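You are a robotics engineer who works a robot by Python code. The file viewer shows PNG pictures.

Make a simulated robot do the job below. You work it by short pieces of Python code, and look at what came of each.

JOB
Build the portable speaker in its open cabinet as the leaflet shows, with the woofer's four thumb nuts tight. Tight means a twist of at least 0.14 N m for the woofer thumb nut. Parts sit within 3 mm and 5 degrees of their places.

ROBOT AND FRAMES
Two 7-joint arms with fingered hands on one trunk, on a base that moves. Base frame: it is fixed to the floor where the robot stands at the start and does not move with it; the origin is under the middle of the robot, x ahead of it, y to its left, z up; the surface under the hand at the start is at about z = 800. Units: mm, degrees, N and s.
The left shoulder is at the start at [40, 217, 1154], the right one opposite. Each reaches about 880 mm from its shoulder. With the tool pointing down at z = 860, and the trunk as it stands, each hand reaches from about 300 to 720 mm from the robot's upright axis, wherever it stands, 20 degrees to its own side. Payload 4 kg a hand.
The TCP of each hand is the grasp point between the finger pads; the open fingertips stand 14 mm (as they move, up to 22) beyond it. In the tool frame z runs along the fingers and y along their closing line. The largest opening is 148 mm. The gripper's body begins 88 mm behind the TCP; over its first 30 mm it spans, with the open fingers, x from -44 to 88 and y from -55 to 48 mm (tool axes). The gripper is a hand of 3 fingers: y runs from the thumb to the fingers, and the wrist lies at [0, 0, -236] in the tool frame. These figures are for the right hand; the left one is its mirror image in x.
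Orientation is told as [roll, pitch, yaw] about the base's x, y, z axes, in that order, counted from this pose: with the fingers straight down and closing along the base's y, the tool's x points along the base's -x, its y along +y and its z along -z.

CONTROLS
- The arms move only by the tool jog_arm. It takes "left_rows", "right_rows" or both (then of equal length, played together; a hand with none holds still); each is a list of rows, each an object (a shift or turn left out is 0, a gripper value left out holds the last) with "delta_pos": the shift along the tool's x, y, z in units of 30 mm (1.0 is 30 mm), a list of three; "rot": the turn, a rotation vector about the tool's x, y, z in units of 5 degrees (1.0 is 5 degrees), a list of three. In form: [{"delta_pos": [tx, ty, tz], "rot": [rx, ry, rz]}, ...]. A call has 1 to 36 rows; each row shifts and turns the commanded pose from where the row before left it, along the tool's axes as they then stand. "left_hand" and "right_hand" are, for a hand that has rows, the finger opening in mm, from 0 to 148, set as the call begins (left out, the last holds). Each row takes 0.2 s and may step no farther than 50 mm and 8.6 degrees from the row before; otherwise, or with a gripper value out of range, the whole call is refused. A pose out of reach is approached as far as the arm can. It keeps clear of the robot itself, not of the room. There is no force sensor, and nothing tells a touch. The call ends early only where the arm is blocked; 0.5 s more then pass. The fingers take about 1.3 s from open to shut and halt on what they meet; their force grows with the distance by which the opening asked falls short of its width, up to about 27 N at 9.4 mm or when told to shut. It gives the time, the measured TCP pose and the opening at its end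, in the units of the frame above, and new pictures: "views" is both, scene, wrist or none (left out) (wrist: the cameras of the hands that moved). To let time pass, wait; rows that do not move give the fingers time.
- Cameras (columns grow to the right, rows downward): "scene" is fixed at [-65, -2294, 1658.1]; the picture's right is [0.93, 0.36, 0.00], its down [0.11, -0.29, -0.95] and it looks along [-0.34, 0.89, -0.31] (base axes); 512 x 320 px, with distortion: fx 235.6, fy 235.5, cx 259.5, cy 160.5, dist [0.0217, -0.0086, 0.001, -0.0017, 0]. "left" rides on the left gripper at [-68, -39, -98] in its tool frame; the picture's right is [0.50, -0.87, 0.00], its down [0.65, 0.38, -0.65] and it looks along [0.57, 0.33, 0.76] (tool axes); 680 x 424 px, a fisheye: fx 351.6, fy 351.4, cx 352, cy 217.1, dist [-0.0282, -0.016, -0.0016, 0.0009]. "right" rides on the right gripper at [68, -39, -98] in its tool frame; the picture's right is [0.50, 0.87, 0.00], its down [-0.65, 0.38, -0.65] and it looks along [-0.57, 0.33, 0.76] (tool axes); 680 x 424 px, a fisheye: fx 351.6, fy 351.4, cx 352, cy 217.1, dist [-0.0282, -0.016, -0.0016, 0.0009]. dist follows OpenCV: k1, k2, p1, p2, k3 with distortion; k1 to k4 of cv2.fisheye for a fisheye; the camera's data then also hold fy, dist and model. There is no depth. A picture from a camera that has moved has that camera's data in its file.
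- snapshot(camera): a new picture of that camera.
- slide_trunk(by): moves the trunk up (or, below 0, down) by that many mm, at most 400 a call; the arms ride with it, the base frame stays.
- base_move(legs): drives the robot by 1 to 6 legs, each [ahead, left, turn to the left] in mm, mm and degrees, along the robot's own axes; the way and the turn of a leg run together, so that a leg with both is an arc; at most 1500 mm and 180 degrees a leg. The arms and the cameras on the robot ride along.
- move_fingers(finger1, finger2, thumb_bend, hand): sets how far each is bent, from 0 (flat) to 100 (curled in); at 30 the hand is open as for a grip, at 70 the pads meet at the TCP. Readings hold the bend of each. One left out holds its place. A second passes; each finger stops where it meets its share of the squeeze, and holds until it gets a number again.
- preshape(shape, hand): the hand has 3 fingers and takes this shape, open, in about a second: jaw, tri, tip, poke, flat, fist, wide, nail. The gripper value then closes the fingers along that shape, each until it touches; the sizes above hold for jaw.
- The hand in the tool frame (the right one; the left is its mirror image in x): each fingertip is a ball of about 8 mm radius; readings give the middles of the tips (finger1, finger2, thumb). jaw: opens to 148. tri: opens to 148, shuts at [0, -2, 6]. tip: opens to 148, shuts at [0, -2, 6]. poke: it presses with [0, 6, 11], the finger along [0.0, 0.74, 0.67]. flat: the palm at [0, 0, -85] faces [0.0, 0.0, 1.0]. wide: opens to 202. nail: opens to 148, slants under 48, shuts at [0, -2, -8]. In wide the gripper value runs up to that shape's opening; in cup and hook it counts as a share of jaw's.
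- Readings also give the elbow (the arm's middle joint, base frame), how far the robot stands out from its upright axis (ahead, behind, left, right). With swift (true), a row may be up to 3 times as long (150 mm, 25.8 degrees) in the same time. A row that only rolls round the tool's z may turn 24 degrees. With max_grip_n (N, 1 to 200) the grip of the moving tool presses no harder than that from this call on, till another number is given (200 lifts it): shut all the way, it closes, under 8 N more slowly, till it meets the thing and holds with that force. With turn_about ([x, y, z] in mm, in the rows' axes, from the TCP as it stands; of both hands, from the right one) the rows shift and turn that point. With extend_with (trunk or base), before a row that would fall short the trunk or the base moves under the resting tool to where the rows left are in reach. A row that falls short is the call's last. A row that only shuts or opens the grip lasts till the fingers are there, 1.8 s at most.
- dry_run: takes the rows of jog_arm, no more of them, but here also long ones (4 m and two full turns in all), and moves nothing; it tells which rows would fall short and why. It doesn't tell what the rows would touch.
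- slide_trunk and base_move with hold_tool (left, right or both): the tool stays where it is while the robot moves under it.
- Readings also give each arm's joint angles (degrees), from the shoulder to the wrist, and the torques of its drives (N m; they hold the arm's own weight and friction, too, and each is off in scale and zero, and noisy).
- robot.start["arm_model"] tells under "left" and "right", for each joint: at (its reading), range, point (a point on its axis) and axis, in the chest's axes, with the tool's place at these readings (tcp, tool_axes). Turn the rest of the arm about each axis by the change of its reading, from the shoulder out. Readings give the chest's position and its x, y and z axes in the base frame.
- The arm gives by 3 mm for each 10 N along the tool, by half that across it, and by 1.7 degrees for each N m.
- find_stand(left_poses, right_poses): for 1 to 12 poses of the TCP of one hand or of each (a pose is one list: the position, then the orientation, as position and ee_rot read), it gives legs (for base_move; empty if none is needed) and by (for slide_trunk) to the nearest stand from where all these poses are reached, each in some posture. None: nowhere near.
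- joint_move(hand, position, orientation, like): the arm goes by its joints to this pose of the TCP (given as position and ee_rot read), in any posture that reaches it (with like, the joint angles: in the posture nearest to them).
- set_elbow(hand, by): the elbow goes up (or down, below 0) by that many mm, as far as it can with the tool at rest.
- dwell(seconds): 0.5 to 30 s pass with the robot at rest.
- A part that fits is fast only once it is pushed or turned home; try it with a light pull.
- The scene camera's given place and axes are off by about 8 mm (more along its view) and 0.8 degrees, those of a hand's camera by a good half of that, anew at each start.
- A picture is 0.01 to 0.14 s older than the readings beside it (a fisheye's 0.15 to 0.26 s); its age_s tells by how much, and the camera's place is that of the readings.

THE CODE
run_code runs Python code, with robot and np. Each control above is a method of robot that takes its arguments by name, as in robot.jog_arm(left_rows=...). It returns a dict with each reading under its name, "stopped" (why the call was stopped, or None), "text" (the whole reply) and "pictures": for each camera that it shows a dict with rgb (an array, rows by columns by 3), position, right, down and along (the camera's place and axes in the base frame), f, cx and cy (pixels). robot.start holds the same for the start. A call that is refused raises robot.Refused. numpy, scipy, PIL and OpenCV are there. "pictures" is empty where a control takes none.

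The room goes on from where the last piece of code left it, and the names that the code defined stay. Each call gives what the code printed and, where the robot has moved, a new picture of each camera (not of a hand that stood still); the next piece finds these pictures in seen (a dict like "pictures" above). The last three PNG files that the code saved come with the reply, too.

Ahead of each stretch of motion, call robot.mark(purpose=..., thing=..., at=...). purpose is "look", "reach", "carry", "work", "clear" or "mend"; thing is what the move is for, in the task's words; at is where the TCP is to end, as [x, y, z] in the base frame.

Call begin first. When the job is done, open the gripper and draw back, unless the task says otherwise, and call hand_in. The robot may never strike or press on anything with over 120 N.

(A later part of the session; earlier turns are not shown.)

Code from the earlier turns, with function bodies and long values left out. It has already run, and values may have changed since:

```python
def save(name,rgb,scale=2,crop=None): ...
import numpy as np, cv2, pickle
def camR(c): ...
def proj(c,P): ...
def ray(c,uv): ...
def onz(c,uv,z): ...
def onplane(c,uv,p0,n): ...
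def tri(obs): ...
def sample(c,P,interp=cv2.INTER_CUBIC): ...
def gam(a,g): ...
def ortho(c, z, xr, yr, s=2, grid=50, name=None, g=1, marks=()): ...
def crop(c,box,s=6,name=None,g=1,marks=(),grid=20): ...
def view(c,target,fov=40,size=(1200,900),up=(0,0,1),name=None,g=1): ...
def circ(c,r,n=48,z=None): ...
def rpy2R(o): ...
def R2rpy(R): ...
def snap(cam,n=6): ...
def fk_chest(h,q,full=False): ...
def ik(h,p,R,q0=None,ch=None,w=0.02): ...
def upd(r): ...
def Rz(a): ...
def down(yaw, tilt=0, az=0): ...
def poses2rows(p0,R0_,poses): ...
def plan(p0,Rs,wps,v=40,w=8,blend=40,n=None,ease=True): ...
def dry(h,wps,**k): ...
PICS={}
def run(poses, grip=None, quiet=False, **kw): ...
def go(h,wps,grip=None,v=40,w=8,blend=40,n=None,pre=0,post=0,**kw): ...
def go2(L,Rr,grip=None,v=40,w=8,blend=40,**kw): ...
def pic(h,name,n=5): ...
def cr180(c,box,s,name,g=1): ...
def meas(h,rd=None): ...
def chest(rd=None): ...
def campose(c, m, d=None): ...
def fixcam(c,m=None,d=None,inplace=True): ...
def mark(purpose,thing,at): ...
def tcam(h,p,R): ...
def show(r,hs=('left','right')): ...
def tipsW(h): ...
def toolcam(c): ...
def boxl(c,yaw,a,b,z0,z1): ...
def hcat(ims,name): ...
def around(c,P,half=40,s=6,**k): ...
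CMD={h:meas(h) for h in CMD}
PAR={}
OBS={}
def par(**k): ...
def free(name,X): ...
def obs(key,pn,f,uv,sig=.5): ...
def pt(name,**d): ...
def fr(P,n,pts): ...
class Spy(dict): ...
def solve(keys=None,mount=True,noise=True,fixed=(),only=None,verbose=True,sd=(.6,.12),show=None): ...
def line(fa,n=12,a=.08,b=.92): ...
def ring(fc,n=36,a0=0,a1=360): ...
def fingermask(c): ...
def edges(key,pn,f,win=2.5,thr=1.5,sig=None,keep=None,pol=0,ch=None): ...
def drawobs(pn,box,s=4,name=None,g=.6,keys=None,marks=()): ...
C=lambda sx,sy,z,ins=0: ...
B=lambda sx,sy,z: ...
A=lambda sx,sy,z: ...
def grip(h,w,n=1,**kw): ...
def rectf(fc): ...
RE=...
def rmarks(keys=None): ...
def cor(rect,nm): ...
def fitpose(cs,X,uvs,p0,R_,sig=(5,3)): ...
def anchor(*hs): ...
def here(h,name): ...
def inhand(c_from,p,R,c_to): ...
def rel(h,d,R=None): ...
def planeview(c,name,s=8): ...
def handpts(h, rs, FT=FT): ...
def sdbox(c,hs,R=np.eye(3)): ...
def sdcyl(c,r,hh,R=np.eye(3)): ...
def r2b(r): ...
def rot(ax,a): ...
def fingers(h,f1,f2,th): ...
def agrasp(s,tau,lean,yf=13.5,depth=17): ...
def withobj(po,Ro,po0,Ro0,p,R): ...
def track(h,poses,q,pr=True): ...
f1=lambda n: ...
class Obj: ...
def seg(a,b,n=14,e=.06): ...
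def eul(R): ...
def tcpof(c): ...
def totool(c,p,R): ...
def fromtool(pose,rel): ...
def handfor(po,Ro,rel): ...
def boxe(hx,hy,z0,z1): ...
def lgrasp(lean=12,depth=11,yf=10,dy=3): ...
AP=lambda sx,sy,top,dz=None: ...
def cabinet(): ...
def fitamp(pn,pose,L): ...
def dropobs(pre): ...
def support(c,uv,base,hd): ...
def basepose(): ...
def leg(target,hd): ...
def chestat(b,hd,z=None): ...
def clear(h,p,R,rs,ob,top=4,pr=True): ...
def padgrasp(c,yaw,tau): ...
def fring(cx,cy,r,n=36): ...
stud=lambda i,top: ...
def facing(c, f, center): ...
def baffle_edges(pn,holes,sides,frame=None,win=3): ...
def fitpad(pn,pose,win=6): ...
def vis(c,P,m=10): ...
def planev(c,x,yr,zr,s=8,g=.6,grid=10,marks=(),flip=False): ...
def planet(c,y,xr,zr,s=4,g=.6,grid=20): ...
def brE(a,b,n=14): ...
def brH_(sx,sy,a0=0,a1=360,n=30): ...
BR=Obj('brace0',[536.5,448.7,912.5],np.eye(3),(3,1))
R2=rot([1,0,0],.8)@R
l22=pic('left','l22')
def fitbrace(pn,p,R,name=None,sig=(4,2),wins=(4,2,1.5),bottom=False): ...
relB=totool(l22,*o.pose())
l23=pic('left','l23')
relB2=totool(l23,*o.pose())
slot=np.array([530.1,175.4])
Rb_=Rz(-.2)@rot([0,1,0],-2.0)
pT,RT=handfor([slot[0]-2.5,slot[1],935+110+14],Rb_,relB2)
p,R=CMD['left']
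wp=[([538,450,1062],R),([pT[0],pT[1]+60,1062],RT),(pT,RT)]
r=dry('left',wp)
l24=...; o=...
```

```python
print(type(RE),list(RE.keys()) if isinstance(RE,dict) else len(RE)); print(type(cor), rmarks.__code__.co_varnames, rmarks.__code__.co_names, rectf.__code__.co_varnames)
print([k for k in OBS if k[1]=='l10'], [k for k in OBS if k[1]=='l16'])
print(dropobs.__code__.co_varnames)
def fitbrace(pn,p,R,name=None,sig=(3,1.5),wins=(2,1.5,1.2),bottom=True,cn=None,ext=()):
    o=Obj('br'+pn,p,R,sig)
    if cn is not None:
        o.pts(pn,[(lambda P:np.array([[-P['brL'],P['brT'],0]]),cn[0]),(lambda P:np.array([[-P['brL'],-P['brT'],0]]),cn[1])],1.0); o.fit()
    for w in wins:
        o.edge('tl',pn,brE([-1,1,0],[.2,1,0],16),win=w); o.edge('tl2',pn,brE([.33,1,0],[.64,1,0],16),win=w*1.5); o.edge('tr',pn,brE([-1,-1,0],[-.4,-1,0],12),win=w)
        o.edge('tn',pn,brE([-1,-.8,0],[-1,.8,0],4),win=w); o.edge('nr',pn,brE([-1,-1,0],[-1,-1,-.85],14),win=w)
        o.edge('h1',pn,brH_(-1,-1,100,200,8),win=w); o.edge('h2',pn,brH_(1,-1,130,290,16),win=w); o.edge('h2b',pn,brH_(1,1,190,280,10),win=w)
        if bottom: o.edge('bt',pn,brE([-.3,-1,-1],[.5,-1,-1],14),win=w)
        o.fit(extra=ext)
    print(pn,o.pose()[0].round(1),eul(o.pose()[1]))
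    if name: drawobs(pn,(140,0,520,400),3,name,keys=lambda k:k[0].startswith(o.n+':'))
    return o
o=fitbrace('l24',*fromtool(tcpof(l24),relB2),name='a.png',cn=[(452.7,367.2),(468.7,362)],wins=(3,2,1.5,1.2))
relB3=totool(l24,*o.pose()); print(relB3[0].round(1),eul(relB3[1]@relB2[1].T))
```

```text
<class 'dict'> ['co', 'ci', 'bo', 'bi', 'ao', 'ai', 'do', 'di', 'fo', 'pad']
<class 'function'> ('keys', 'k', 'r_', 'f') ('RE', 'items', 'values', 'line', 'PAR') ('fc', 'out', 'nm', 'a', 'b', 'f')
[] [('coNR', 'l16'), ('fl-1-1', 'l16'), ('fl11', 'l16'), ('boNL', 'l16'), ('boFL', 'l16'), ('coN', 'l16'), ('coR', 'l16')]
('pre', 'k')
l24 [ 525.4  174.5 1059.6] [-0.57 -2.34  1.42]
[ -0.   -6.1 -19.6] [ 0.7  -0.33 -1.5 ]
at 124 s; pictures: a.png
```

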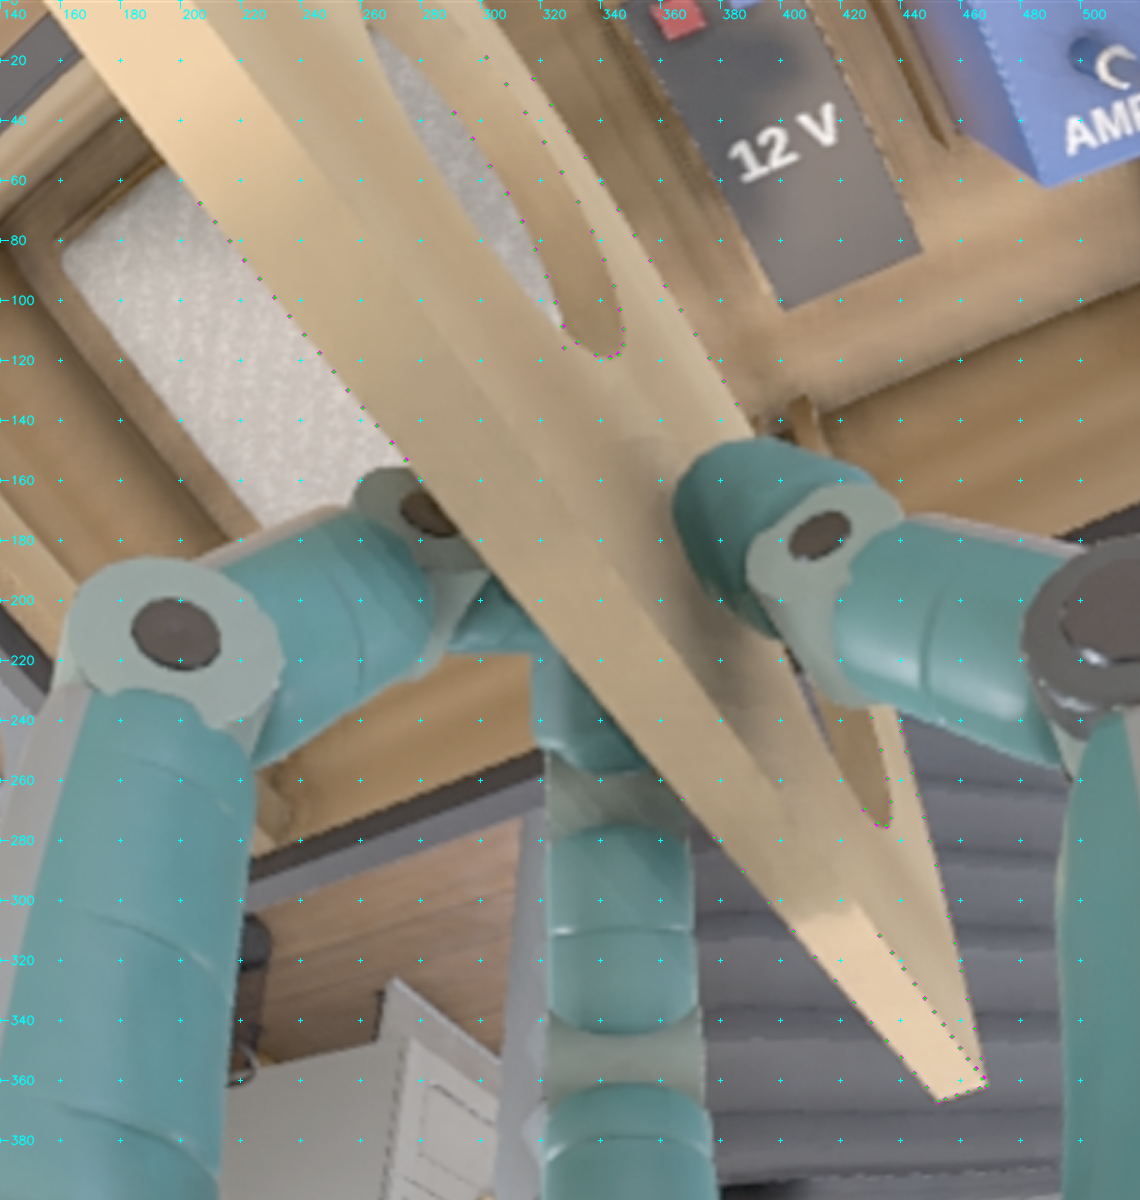

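```python
print({k:list(v.keys()) for k,v in RE.items()})
def camfit(pn,spec,wins=(3,1.5),sd=(2,.3),name=None,keep=None):
    # spec: list of (rect key, side, a, b)
    c=PICS[pn]; c['sd']=sd
    for w in wins:
        for i,(k,s,a,b) in enumerate(spec):
            edges('cf%d%s%s'%(i,k,s),pn,line(RE[k][s],14,a,b),win=w,keep=keep)
        solve(keys=lambda k:k[1]==pn and k[0].startswith('cf'),mount=False,noise=[pn],only=lambda n:False,verbose=w==wins[-1])
    if name: drawobs(pn,(0,0,680,424),2.2,name,keys=lambda k:k[0].startswith('cf'))
for k in('co','ci'):
    for s,f in RE[k].items(): print(k,s,f(PAR).round(1).tolist())
crop(l24,(0,0,680,424),2.2,'a.png',g=.6,grid=0,marks=[line(f,20,0,1)(PAR) for k in('co','ci') for f in RE[k].values()]);
```

```text
{'co': ['N', 'F', 'R', 'L'], 'ci': ['N', 'F', 'R', 'L'], 'bo': ['N', 'F', 'R', 'L'], 'bi': ['N', 'F', 'R', 'L'], 'ao': ['N', 'F', 'R', 'L'], 'ai': ['N', 'F', 'R', 'L'], 'do': ['N', 'F', 'R', 'L'], 'di': ['N', 'F', 'R', 'L'], 'fo': ['N', 'F', 'R', 'L'], 'pad': ['N', 'F', 'R', 'L']}
co N [[410.3, 11.0, 934.7], [411.3, 389.2, 934.7]]
co F [[648.8, 10.3, 934.7], [649.9, 388.5, 934.7]]
co R [[410.3, 11.0, 934.7], [648.8, 10.3, 934.7]]
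co L [[411.3, 389.2, 934.7], [649.9, 388.5, 934.7]]
ci N [[421.7, 22.4, 934.7], [422.7, 377.7, 934.7]]
ci F [[637.5, 21.8, 934.7], [638.5, 377.1, 934.7]]
ci R [[421.7, 22.4, 934.7], [637.5, 21.8, 934.7]]
ci L [[422.7, 377.7, 934.7], [638.5, 377.1, 934.7]]
at 124 s; pictures: a.png
```

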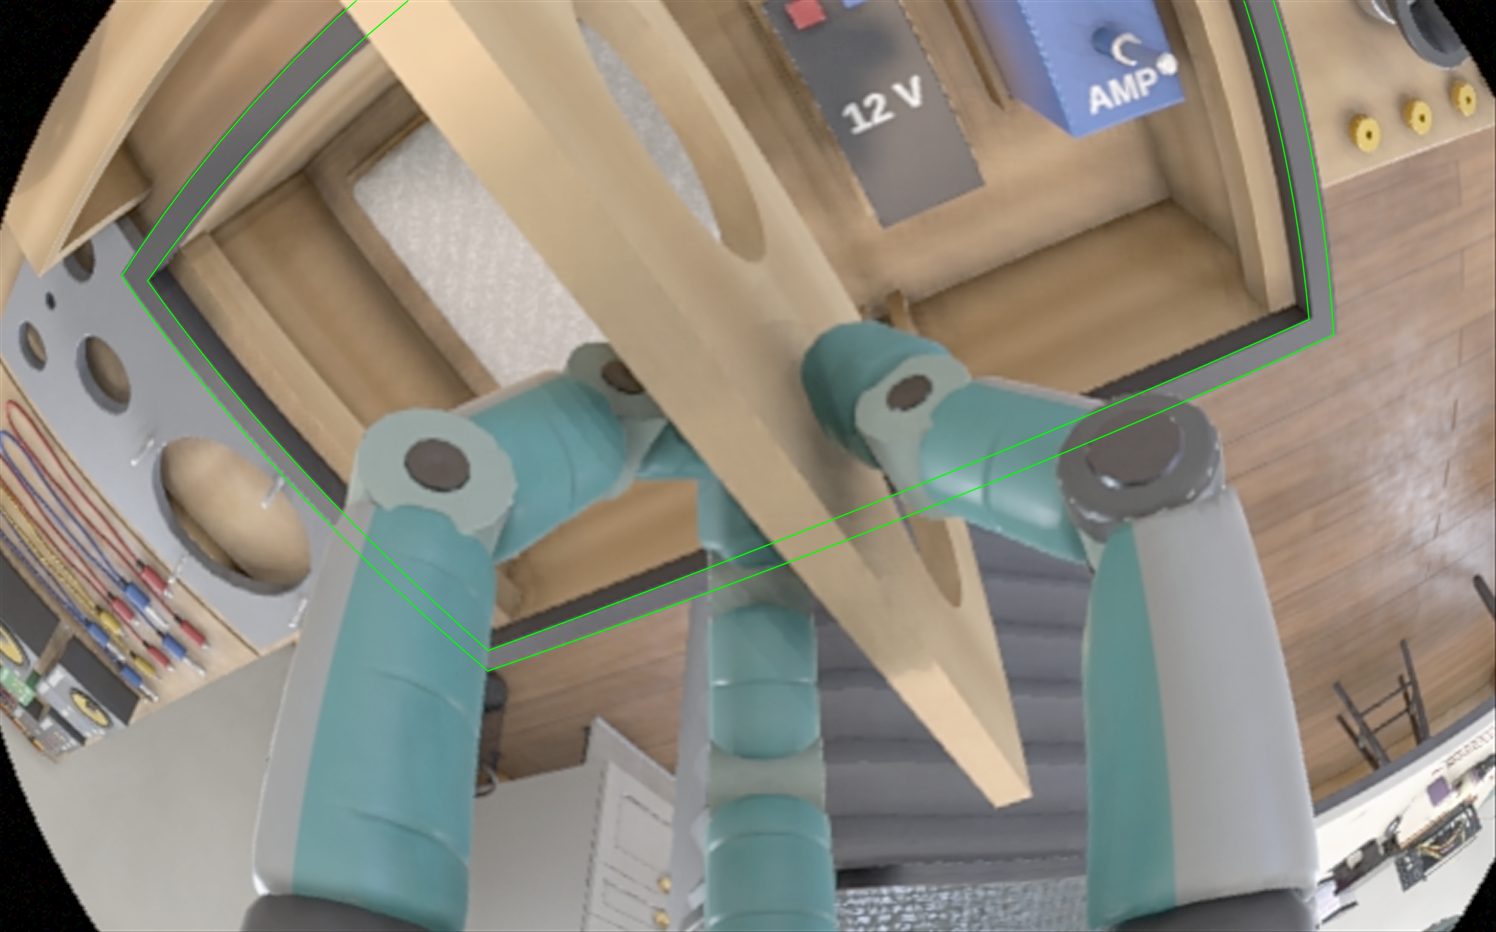

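```python
specB=[('co','N',.02,.2),('ci','N',.02,.2),('co','N',.68,.95),('ci','N',.68,.95),('co','R',.03,.5),('ci','R',.03,.5),('co','F',.6,.97),('ci','F',.6,.97),('co','L',.45,.97),('ci','L',.45,.97)]
camfit('l24',specB,name='a.png')
pb,Rb=fromtool(tcpof(l24),relB3)
def brc(pb,Rb):
    o=[pb+Rb@[sx*PAR['brL'],0,z] for z in(-PAR['brH'],0) for sx in(-1,1)]
    print('bottom near/far, top near/far',np.round(o,1).tolist(),eul(Rb)); return np.array(o)
brc(pb,Rb); print(tcpof(l24)[0].round(1),meas('left')[0].round(1))
```

```text
l24 [-0.86  0.3  -0.87  0.25 -0.02 -0.06]; 
rms 0.3 bad: []
bottom near/far, top near/far [[422.0, 171.7, 943.5], [636.2, 176.7, 952.3], [417.4, 172.2, 1054.3], [631.7, 177.3, 1063.1]] [-0.32 -2.36  1.35]
[ 524.9  180.5 1039. ] [ 525.7  180.3 1039.9]
at 124 s; pictures: a.png
```

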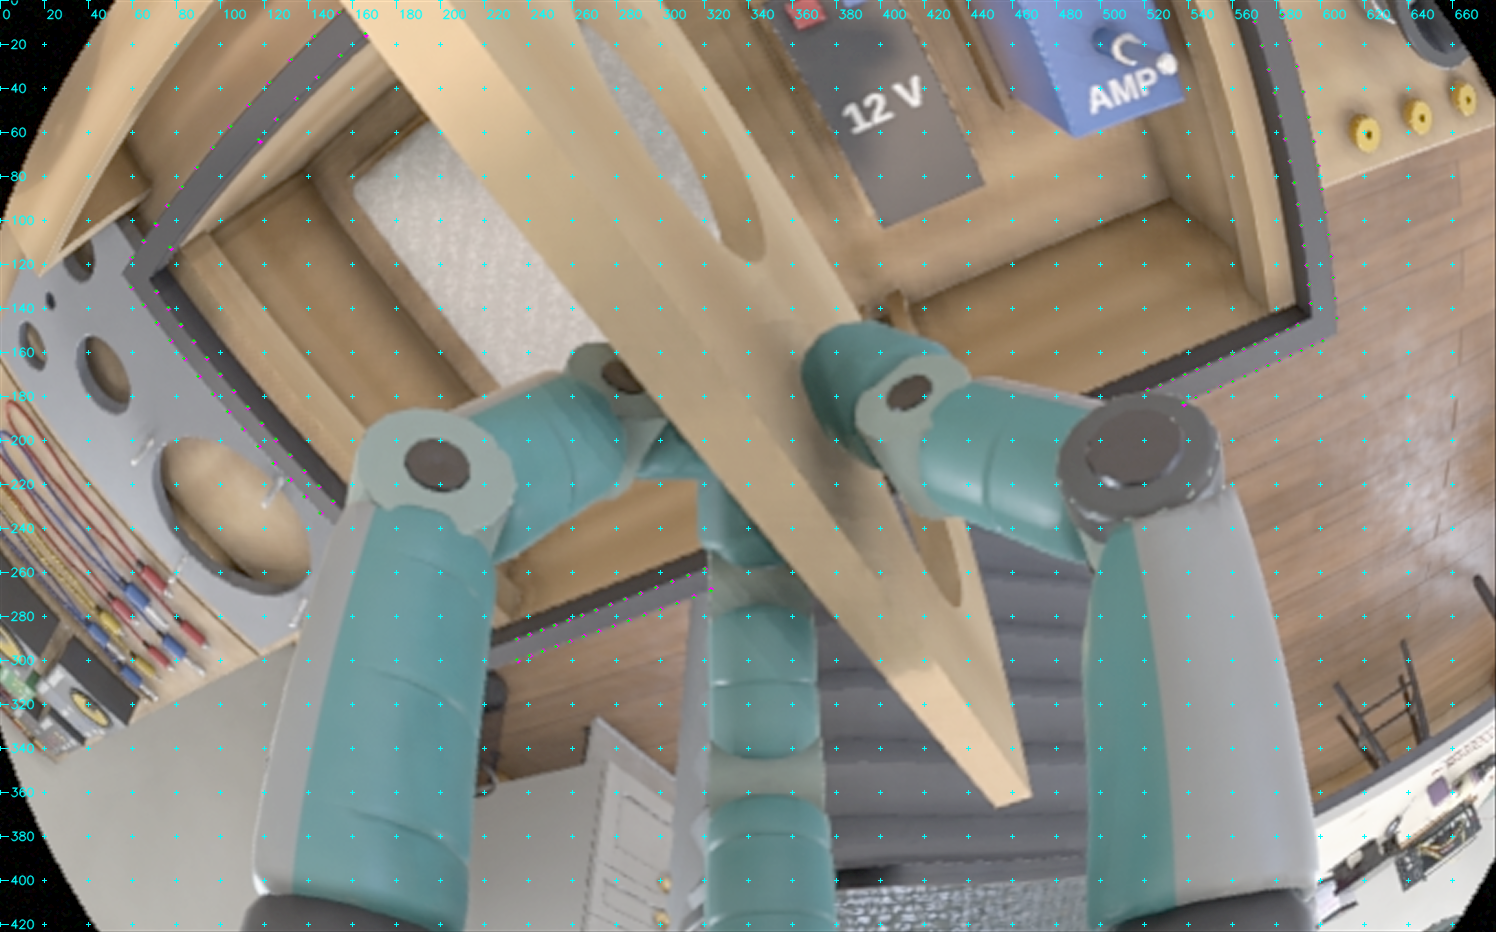

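```python
def objto(h,cur,tgt,base=None):
    # command that moves the held thing from pose cur to pose tgt
    p,R=base or CMD[h]; Q=tgt[1]@cur[1].T
    return (np.array(tgt[0])+Q@(p-cur[0]),Q@R)
def bracepose(nv,nz,tilt,t=175.4,roll=0):
    R=Rz(-.2)@rot([0,1,0],-tilt)@rot([1,0,0],roll)
    return np.array([nv,t+.37,nz])-R@[-PAR['brL'],0,-PAR['brH']],R
cur=(pb,Rb)
ps=[objto('left',cur,bracepose(424.2,941,2.5)),objto('left',cur,bracepose(424.4,935,2.5)),objto('left',cur,bracepose(424.4,929.5,2.5))]
r=run({'left':ps})
def look_brace(pn,rel,name='a.png',spec=None):
    c=pic('left',pn)
    camfit(pn,spec or specB)
    o=fitbrace(pn,*fromtool(tcpof(c),rel),name=None,wins=(2.5,1.5,1.2))
    drawobs(pn,(0,0,680,424),2.2,name)
    rl=totool(c,*o.pose()); print('in hand',rl[0].round(1),eul(rl[1]@rel[1].T)); brc(*o.pose())
    return o.pose(),rl
cur,relB4=look_brace('l25',relB3)
```

```text
left [ 528.4  178.6 1024. ] [-0.8 -2.3  0.4] err [-3.8 -2.7 -0.6] [ 0.1 -0.6  0.1] w 11.2 bend [71.0, 71.0, 66.0] tips [[-5.5, 7.0, 2.5], [3.8, 5.5, 4.5], [-0.1, -13.3, 5.3]] 
  q [111.1, 39.9, -96.3, 116.7, -109.7, 108.6, -10.3] tq [15.17, -0.25, 7.85, -0.73, -0.26, -0.13, 0.24]
clock 125.0 chest [  90.8  311.8 1150.8]

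l25 [-0.21  0.23 -0.49  0.31  0.   -0.12]; 
rms 0.34 bad: []
l25 [ 526.6  174.  1044.4] [-0.26 -2.82  0.16]
in hand [  0.8  -5.  -20.9] [ 0.28  0.21 -0.47]
bottom near/far, top near/far [[424.9, 173.2, 928.4], [639.1, 173.8, 938.9], [419.5, 173.7, 1039.1], [633.7, 174.3, 1049.7]] [-0.26 -2.82  0.16]
at 125 s; pictures: scene, left, a.png
```

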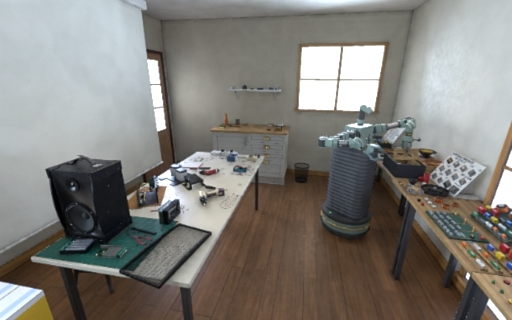

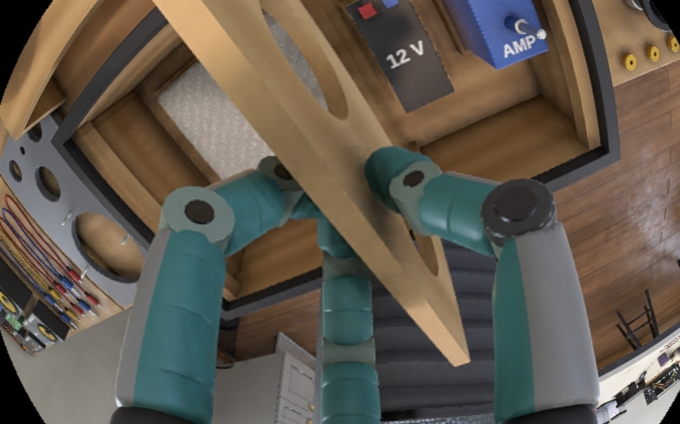

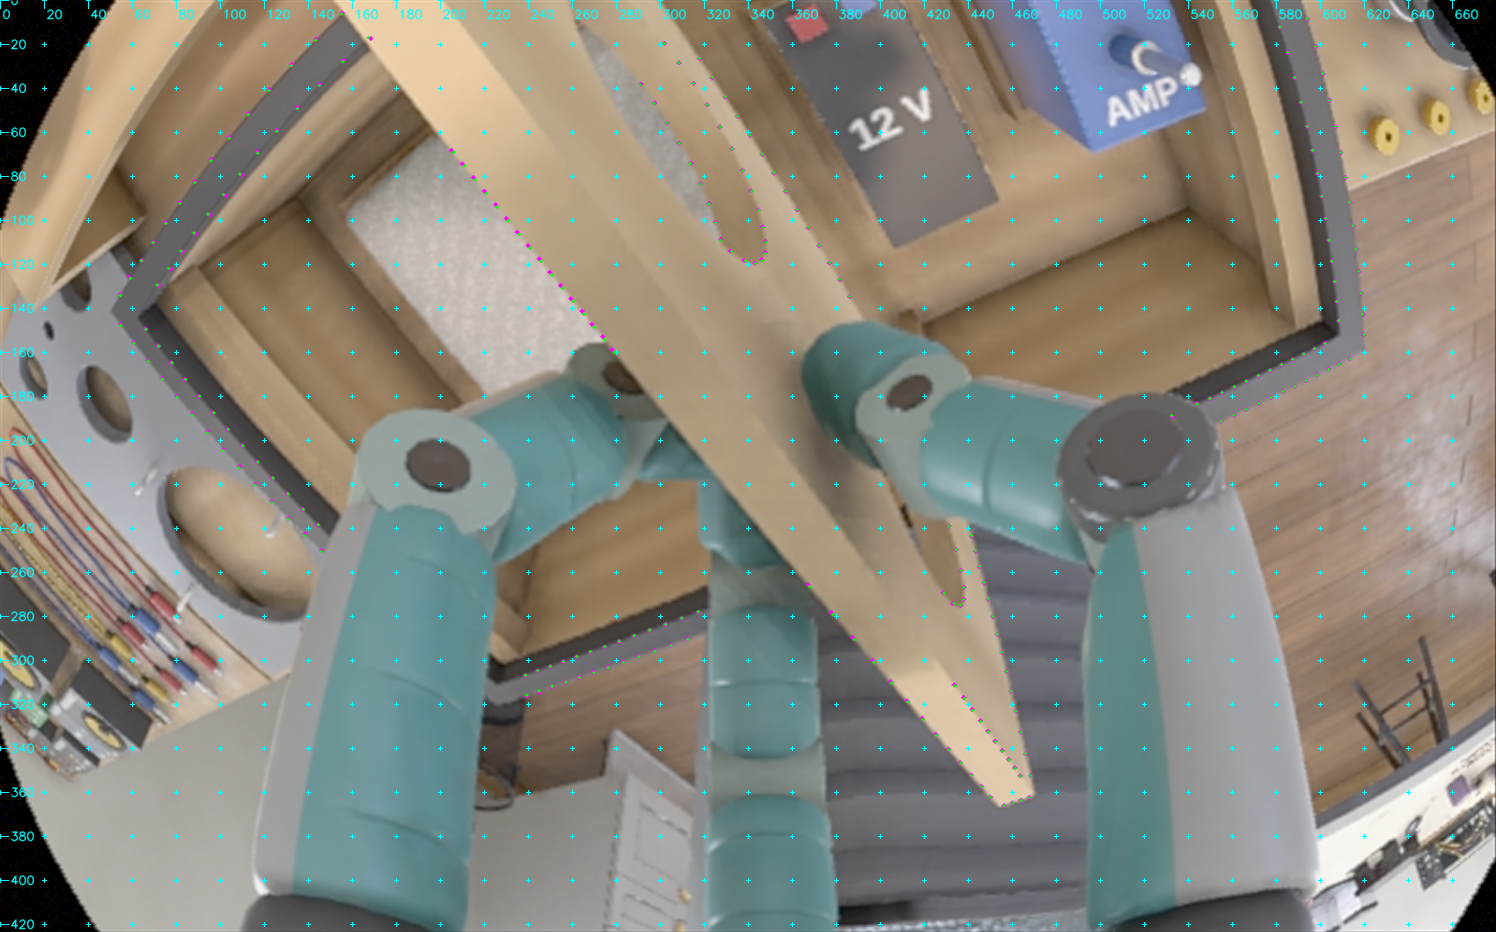

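```python
ps=[objto('left',cur,bracepose(422.6,928.4,2.6)),objto('left',cur,bracepose(422.5,928,2.3)),objto('left',cur,bracepose(422.5,926,1.4)),objto('left',cur,bracepose(422.6,923,.6)),objto('left',cur,bracepose(422.8,919,0))]
r=run({'left':ps})
cur,relB5=look_brace('l26',relB4)
```

```text
left [ 526.9  181.8 1013.1] [-0.9  1.  -0.5] err [-7.8 -1.   3.2] [-0.2 -0.1 -0.5] w 12.0 bend [72.0, 71.0, 66.0] tips [[-4.9, 5.1, 1.2], [4.7, 3.8, 5.1], [0.7, -12.9, 5.3]] 
  q [109.0, 41.3, -96.2, 115.6, -108.1, 107.2, -12.9] tq [13.77, 2.44, 4.63, -2.88, -2.29, -0.28, 0.22]
clock 126.7 chest [  87.8  310.3 1150.2]

l26 [-0.29 -1.6  -0.26  0.26 -0.05 -0.04]; 
rms 0.33 bad: []
l26 [ 525.9  176.4 1031.1] [-1.05  2.72  0.19]
in hand [  0.9  -4.  -18.2] [ 0.64  2.28 -0.85]
bottom near/far, top near/far [[413.6, 174.0, 925.4], [627.8, 174.7, 915.3], [418.8, 176.0, 1036.2], [633.1, 176.7, 1026.0]] [-1.05  2.72  0.19]
at 127 s; pictures: scene, left, a.png
```

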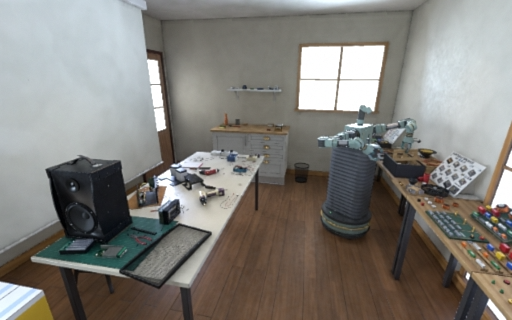

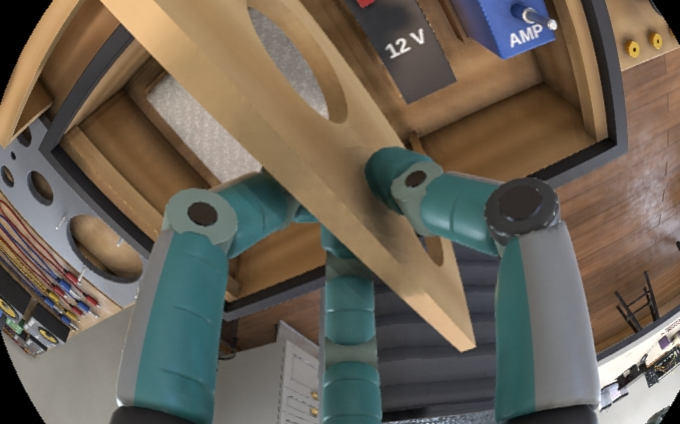

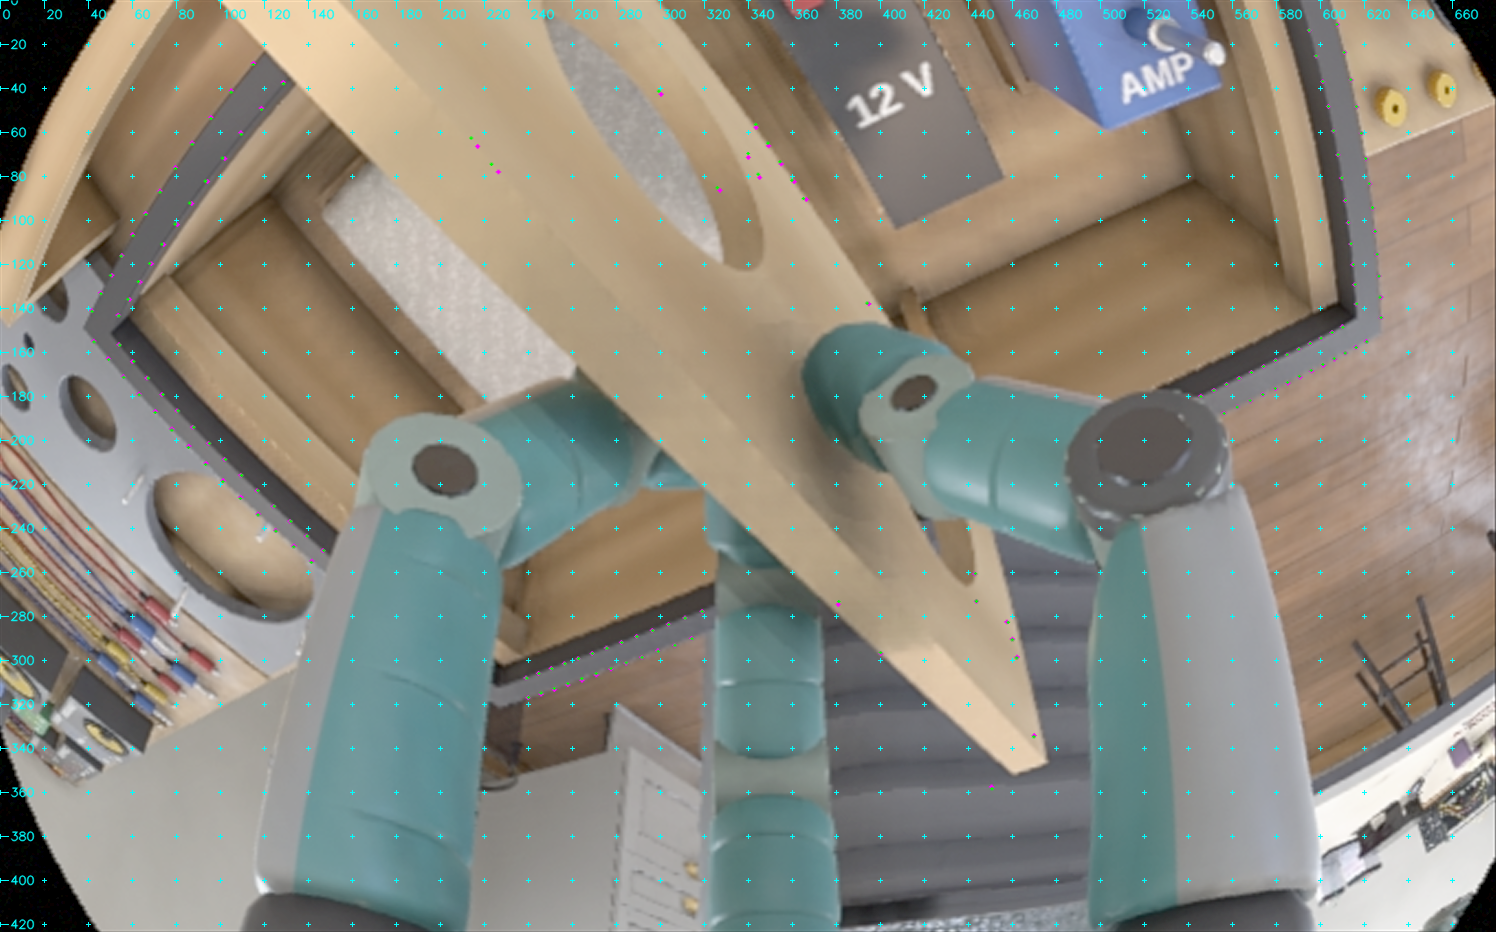

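```python
l26=PICS['l26']
p0,R0_=fromtool(tcpof(l26),relB4)
tp=tcpof(l26)[0]
Q=rot([0,1,0],-5); p1=tp+Q@(p0-tp)+[0,0,2]; R1=Q@R0_
o=Obj('brl26',p1,R1,(6,4))
o.pts('l26',[(lambda P:np.array([[-P['brL'],P['brT'],0]]),(461,352)),(lambda P:np.array([[-P['brL'],-P['brT'],0]]),(476,347))],.7)
def lineobs(key,pn,f,uvs,sig=.7):
    # observed pixels that lie somewhere on the model curve f (dense)
    c=PICS[pn]; U=proj(c,f(PAR)); t=np.gradient(U,axis=0); t/=np.linalg.norm(t,axis=1)[:,None]; n=np.stack([-t[:,1],t[:,0]],1)
    uvs=np.array(uvs,float); idx=np.array([np.linalg.norm(U-u,axis=1).argmin() for u in uvs])
    OBS[(key,pn)]=(pn,lambda P:f(P)[idx],uvs,n[idx],sig)
for it in range(4):
    lineobs('brl26:m1','l26',o.f(brE([-1,1,0],[1,1,0],300)),np.array([[245,25],[360,150],[575,368],[870,640]])/2.2)
    lineobs('brl26:m2','l26',o.f(brE([-1,-1,0],[-1,-1,-1],200)),np.array([[1000,560],[1025,670]])/2.2)
    lineobs('brl26:m3','l26',o.f(brH_(1,-1,0,360,400)),np.array([[745,271],[765,230],[720,130]])/2.2)
    lineobs('brl26:m4','l26',o.f(brH_(-1,-1,0,360,400)),np.array([[967,585],[975,555]])/2.2)
    o.fit()
brc(*o.pose())
o=fitbrace('l26',*o.pose(),name='a.png',wins=(2.5,1.5,1.2)); brc(*o.pose()); cur=o.pose(); relB5=totool(l26,*cur)
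print('in hand',relB5[0].round(1),eul(relB5[1]@relB4[1].T))
```

```text
bottom near/far, top near/far [[425.6, 170.0, 915.0], [639.0, 176.7, 934.3], [415.5, 174.0, 1025.3], [628.9, 180.7, 1044.6]] [-2.26 -5.16  1.79]
l26 [ 522.4  177.7 1034.4] [-2.46 -4.94  1.88]
bottom near/far, top near/far [[425.3, 169.8, 914.7], [638.9, 176.8, 933.2], [415.6, 174.2, 1025.1], [629.2, 181.2, 1043.6]] [-2.46 -4.94  1.88]
in hand [  4.5  -2.7 -21.4] [ 2.09 -5.39 -2.45]
at 127 s; pictures: a.png
```

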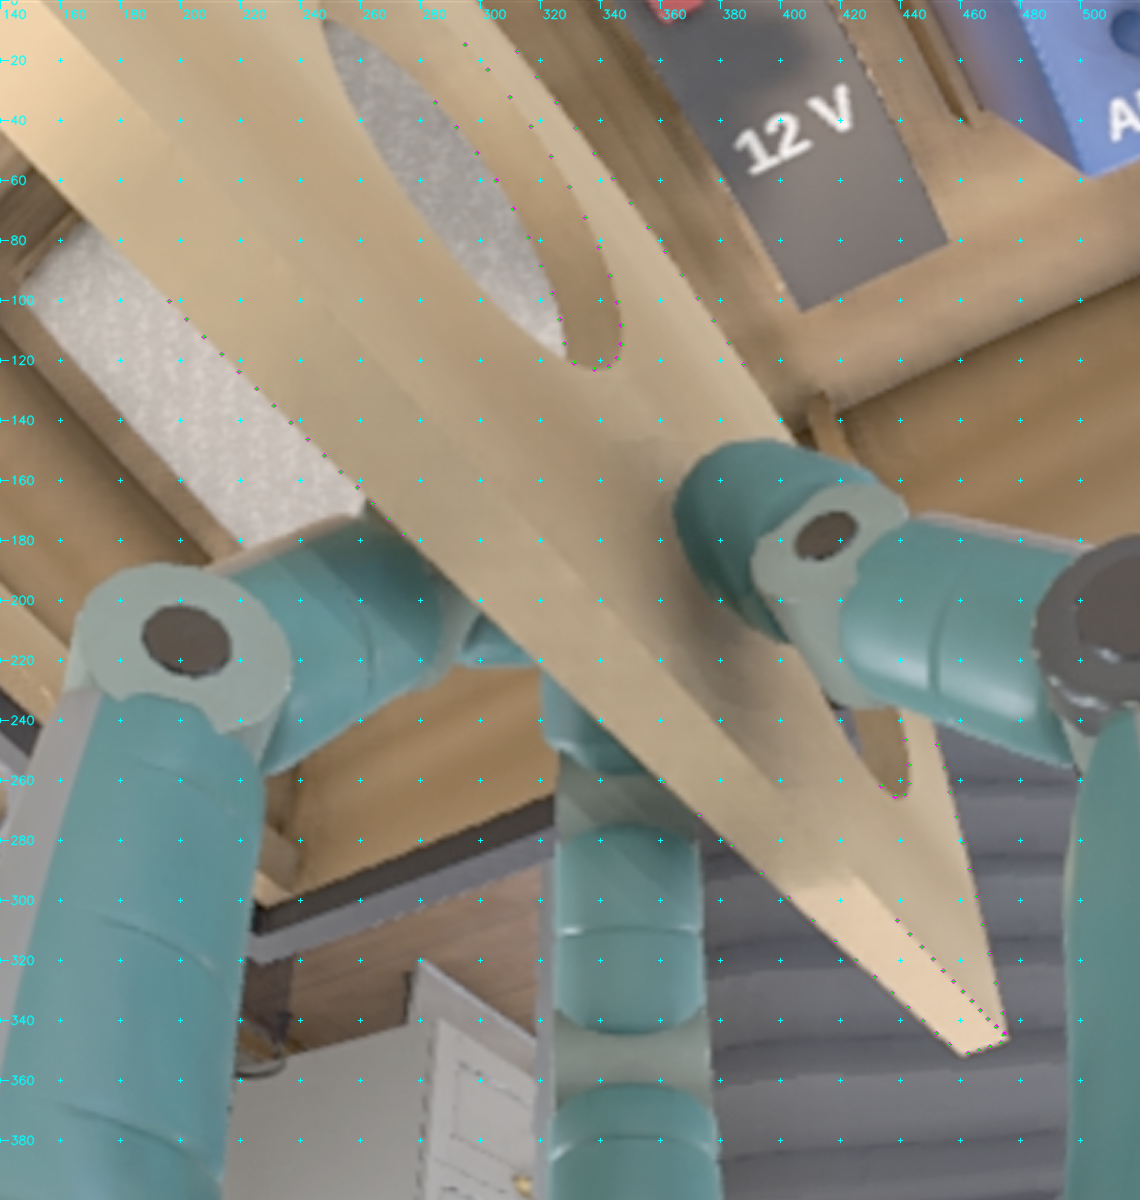

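```python
mark('mend','brace',[531,180,1020])
m=tcpof(l26)
tg=objto('left',cur,bracepose(422.6,927.5,2.2),base=m)
print(tg[0].round(1),R2rpy(tg[1]).round(1),CMD['left'][0].round(1))
tg=(tg[0]+[3.3,1.2,.5],tg[1])
go('left',[tg],n=4)
def look_brace(pn,rel,name='a.png',spec=None,new=True):
    c=pic('left',pn) if new else PICS[pn]
    camfit(pn,spec or specB)
    best=None; tp=tcpof(c)[0]; p0,R0_=fromtool(tcpof(c),rel)
    for ry in(0,-1.5,1.5,-3,3):
      for rz in(0,-1.2,1.2):
        Q=rot([0,1,0],ry)@Rz(rz) if ry else Rz(rz)
        import io,contextlib
        with contextlib.redirect_stdout(io.StringIO()): o=fitbrace(pn,tp+Q@(p0-tp),Q@R0_,name=None,wins=(3,2,1.2))
        n=sum(int((np.abs(((proj(c,v[1](PAR))-v[2])*v[3]).sum(1))<.6).sum()) for k,v in OBS.items() if k[0].startswith(o.n+':'))
        if best is None or n>best[0]: best=(n,o.pose())
        if n>85: break
      if best[0]>85: break
    o=fitbrace(pn,*best[1],wins=(1.5,1.2)); print('inliers',best[0])
    drawobs(pn,(0,0,680,424),2.2,name)
    rl=totool(c,*o.pose()); print('in hand',rl[0].round(1),eul(rl[1]@rel[1].T)); brc(*o.pose())
    return o.pose(),rl
cur,relB6=look_brace('l27',relB5)
```

```text
[ 528.7  178.6 1020.8] [ 1.7  3.8 -2.4] [ 534.7  182.8 1009.9]
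left [ 528.6  180.4 1021.1] [ 1.9  3.4 -2.4] err [-3.5  0.5 -0.2] [ 0.2 -0.4 -0. ] w 11.9 bend [72.0, 71.0, 66.0] tips [[-4.2, 6.4, 0.7], [4.7, 3.8, 5.1], [0.7, -12.9, 5.3]] 
  q [110.2, 39.4, -97.2, 111.4, -105.3, 110.2, -18.8] tq [16.75, -0.99, 7.37, -1.22, -0.08, 0.13, 0.09]
clock 128.2 chest [  90.4  310.3 1149.9]

l27 [-0.22 -0.6  -1.94  0.01  0.14  0.06]; 
rms 0.38 bad: []
l27 [ 528.2  178.2 1037.9] [-0.53  3.25  2.98]
inliers 48
in hand [  1.3  -0.9 -18.7] [ 1.14  5.77 -2.85]
bottom near/far, top near/far [[415.0, 171.3, 933.2], [628.8, 182.4, 921.1], [421.3, 172.7, 1043.9], [635.1, 183.8, 1031.8]] [-0.53  3.25  2.98]
at 128 s; pictures: scene, left, a.png
```

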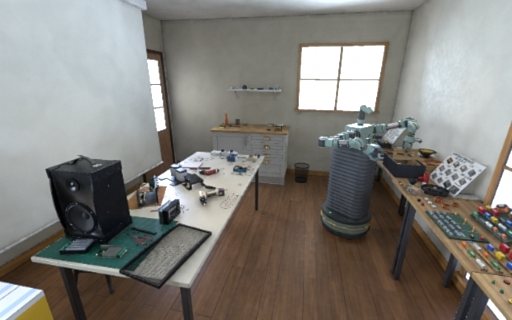

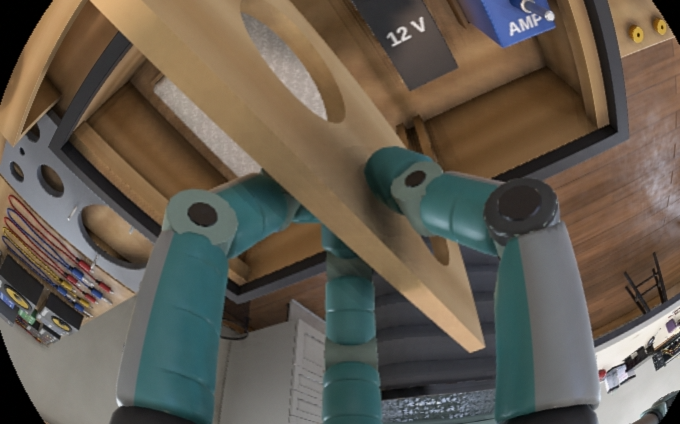

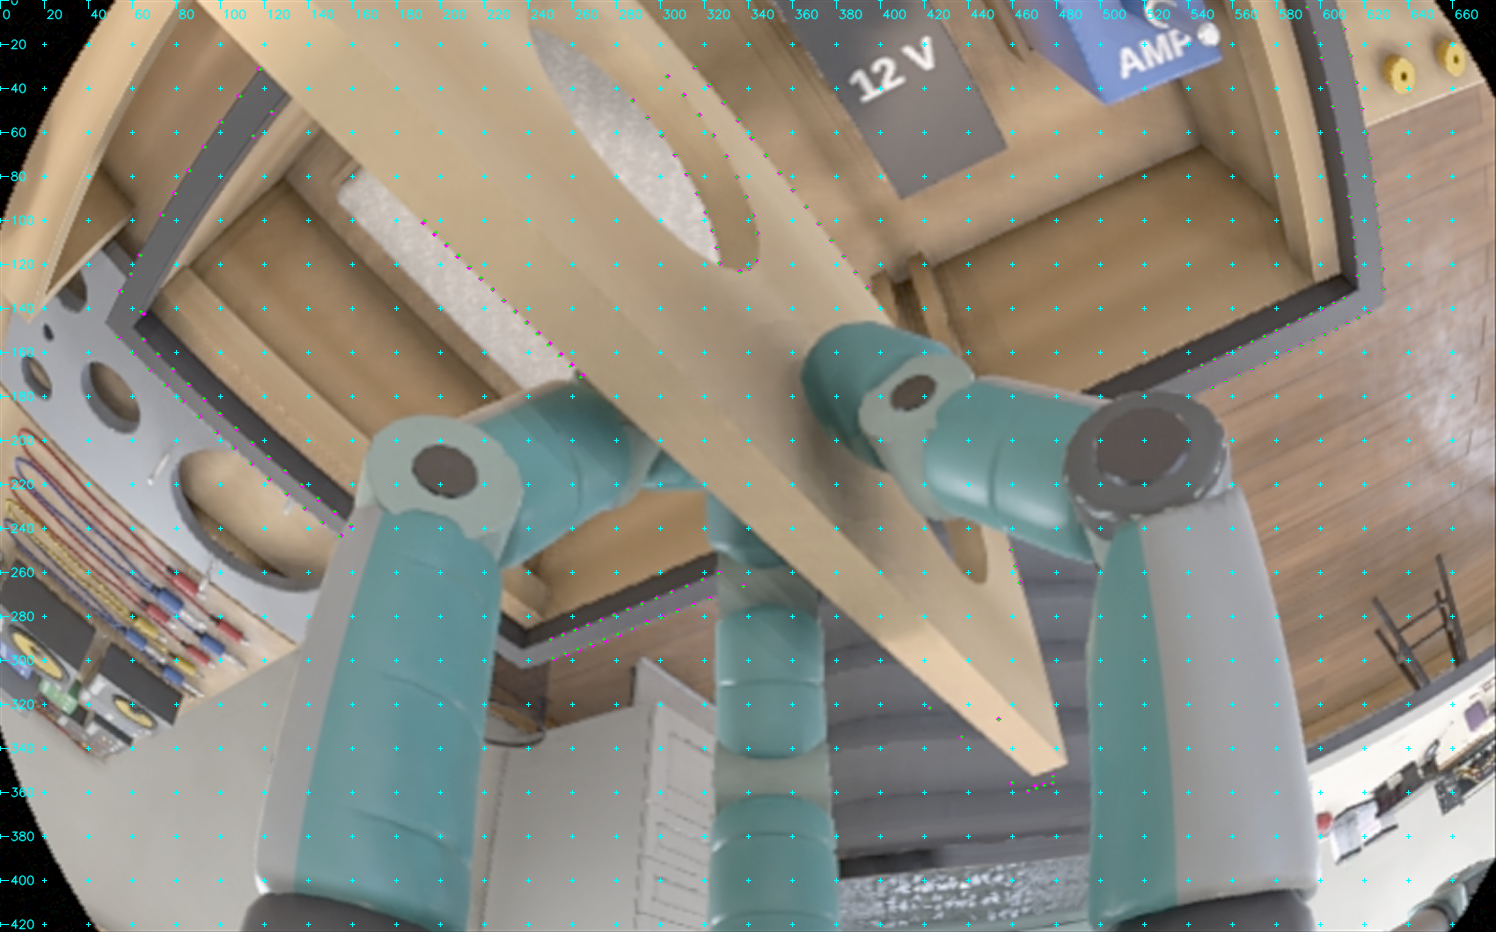

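```python
def manfit(pn,pose,cn,top,side,h2,h1,sc=2.2):
    o=Obj('br'+pn,*pose,(6,4))
    o.pts(pn,[(lambda P:np.array([[-P['brL'],P['brT'],0]]),np.array(cn[0])/sc),(lambda P:np.array([[-P['brL'],-P['brT'],0]]),np.array(cn[1])/sc)],.7)
    for it in range(4):
        lineobs(o.n+':m1',pn,o.f(brE([-1,1,0],[1,1,0],300)),np.array(top)/sc)
        lineobs(o.n+':m2',pn,o.f(brE([-1,-1,0],[-1,-1,-1],200)),np.array(side)/sc)
        lineobs(o.n+':m3',pn,o.f(brH_(1,-1,0,360,400)),np.array(h2)/sc)
        lineobs(o.n+':m4',pn,o.f(brH_(-1,-1,0,360,400)),np.array(h1)/sc)
        o.fit()
    o=fitbrace(pn,*o.pose(),name='a.png',wins=(2.5,1.5,1.2)); brc(*o.pose()); return o.pose()
l27=PICS['l27']
cur=manfit('l27',fromtool(tcpof(l27),relB5),[(1034,775),(1067,763)],[(200,5),(360,162),(575,372),(885,645)],[(1015,555),(1043,670)],[(742,271),(759,240),(720,140)],[(981,582),(986,565)])
relB6=totool(l27,*cur); print('in hand',relB6[0].round(1),eul(relB6[1]@relB5[1].T))
```

```text
l27 [ 527.2  174.1 1041. ] [ 1.22 -0.52  2.36]
bottom near/far, top near/far [[421.0, 172.1, 929.2], [635.3, 180.9, 931.1], [420.1, 169.7, 1040.0], [634.4, 178.5, 1042.0]] [ 1.22 -0.52  2.36]
in hand [  2.2  -5.  -21.9] [-0.79  2.06 -2.58]
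at 128 s; pictures: a.png
```

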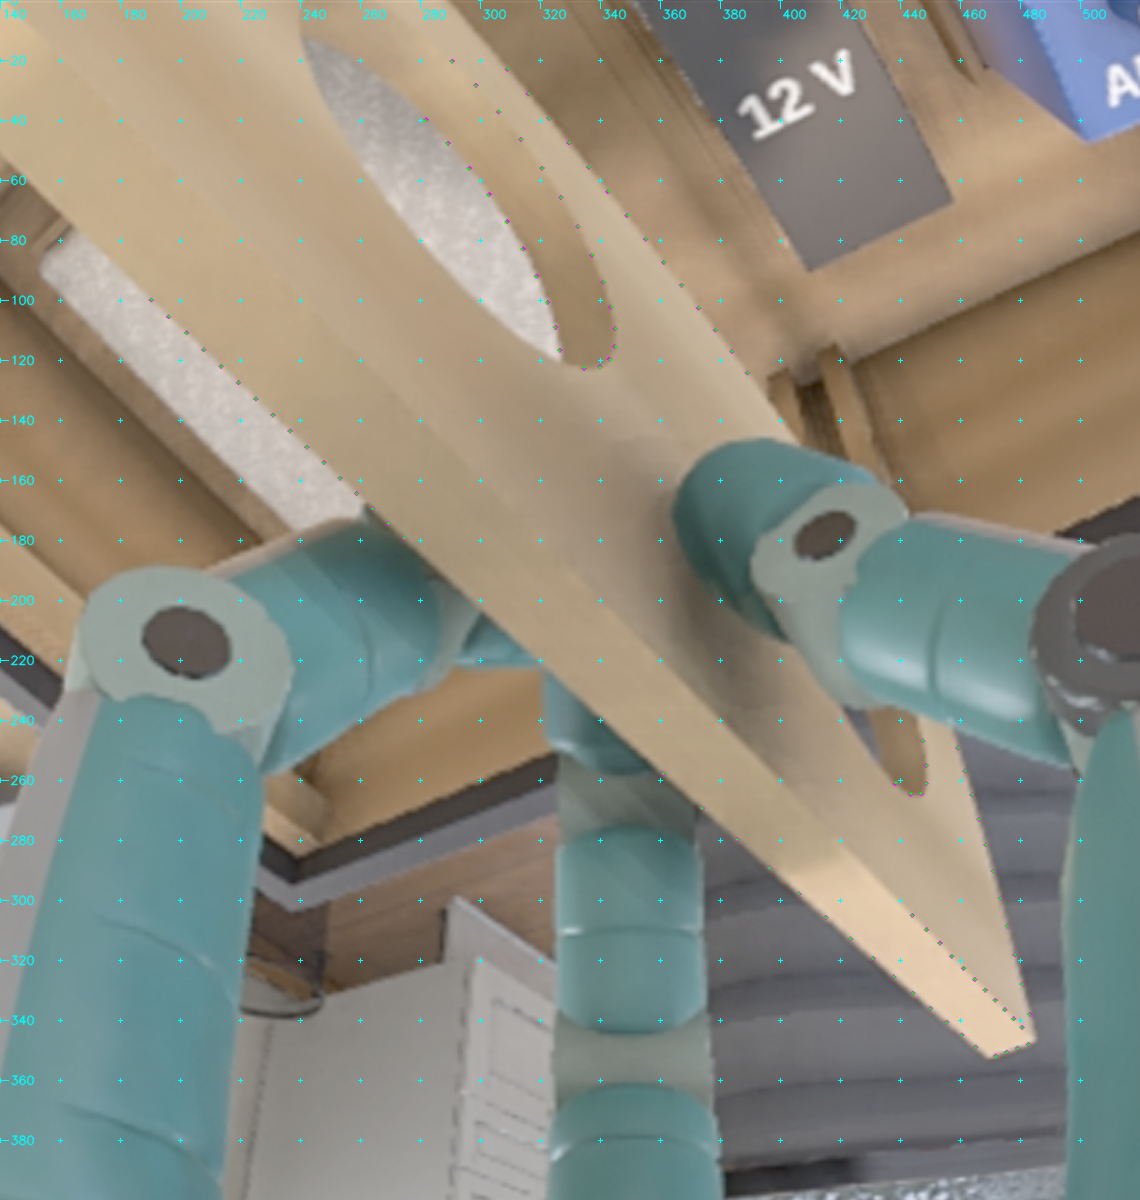

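```python
l27['d']=np.zeros(6); fixcam(l27)
specB=[('co','N',.02,.2),('ci','N',.02,.2),('co','N',.68,.98),('ci','N',.68,.98),('co','R',.03,.5),('ci','R',.03,.5),('co','F',.7,.97),('co','L',.45,.97),('ci','L',.45,.97)]
for k in [k for k in OBS if k[1]=='l27' and k[0].startswith('cf')]: del OBS[k]
camfit('l27',specB,wins=(2,1.5,1.2),name='b.png')
brc(*fromtool(tcpof(l27),relB6)); print(tcpof(l27)[0])
```

```text
l27 [-0.93 -0.47 -2.   -0.04 -0.03  0.15]; 
rms 0.27 bad: []
bottom near/far, top near/far [[420.6, 172.0, 928.8], [634.8, 181.1, 931.3], [419.4, 169.7, 1039.7], [633.6, 178.8, 1042.2]] [ 1.16 -0.68  2.44]
[ 527.65254884  179.90188318 1019.09730177]
at 128 s; pictures: b.png
```

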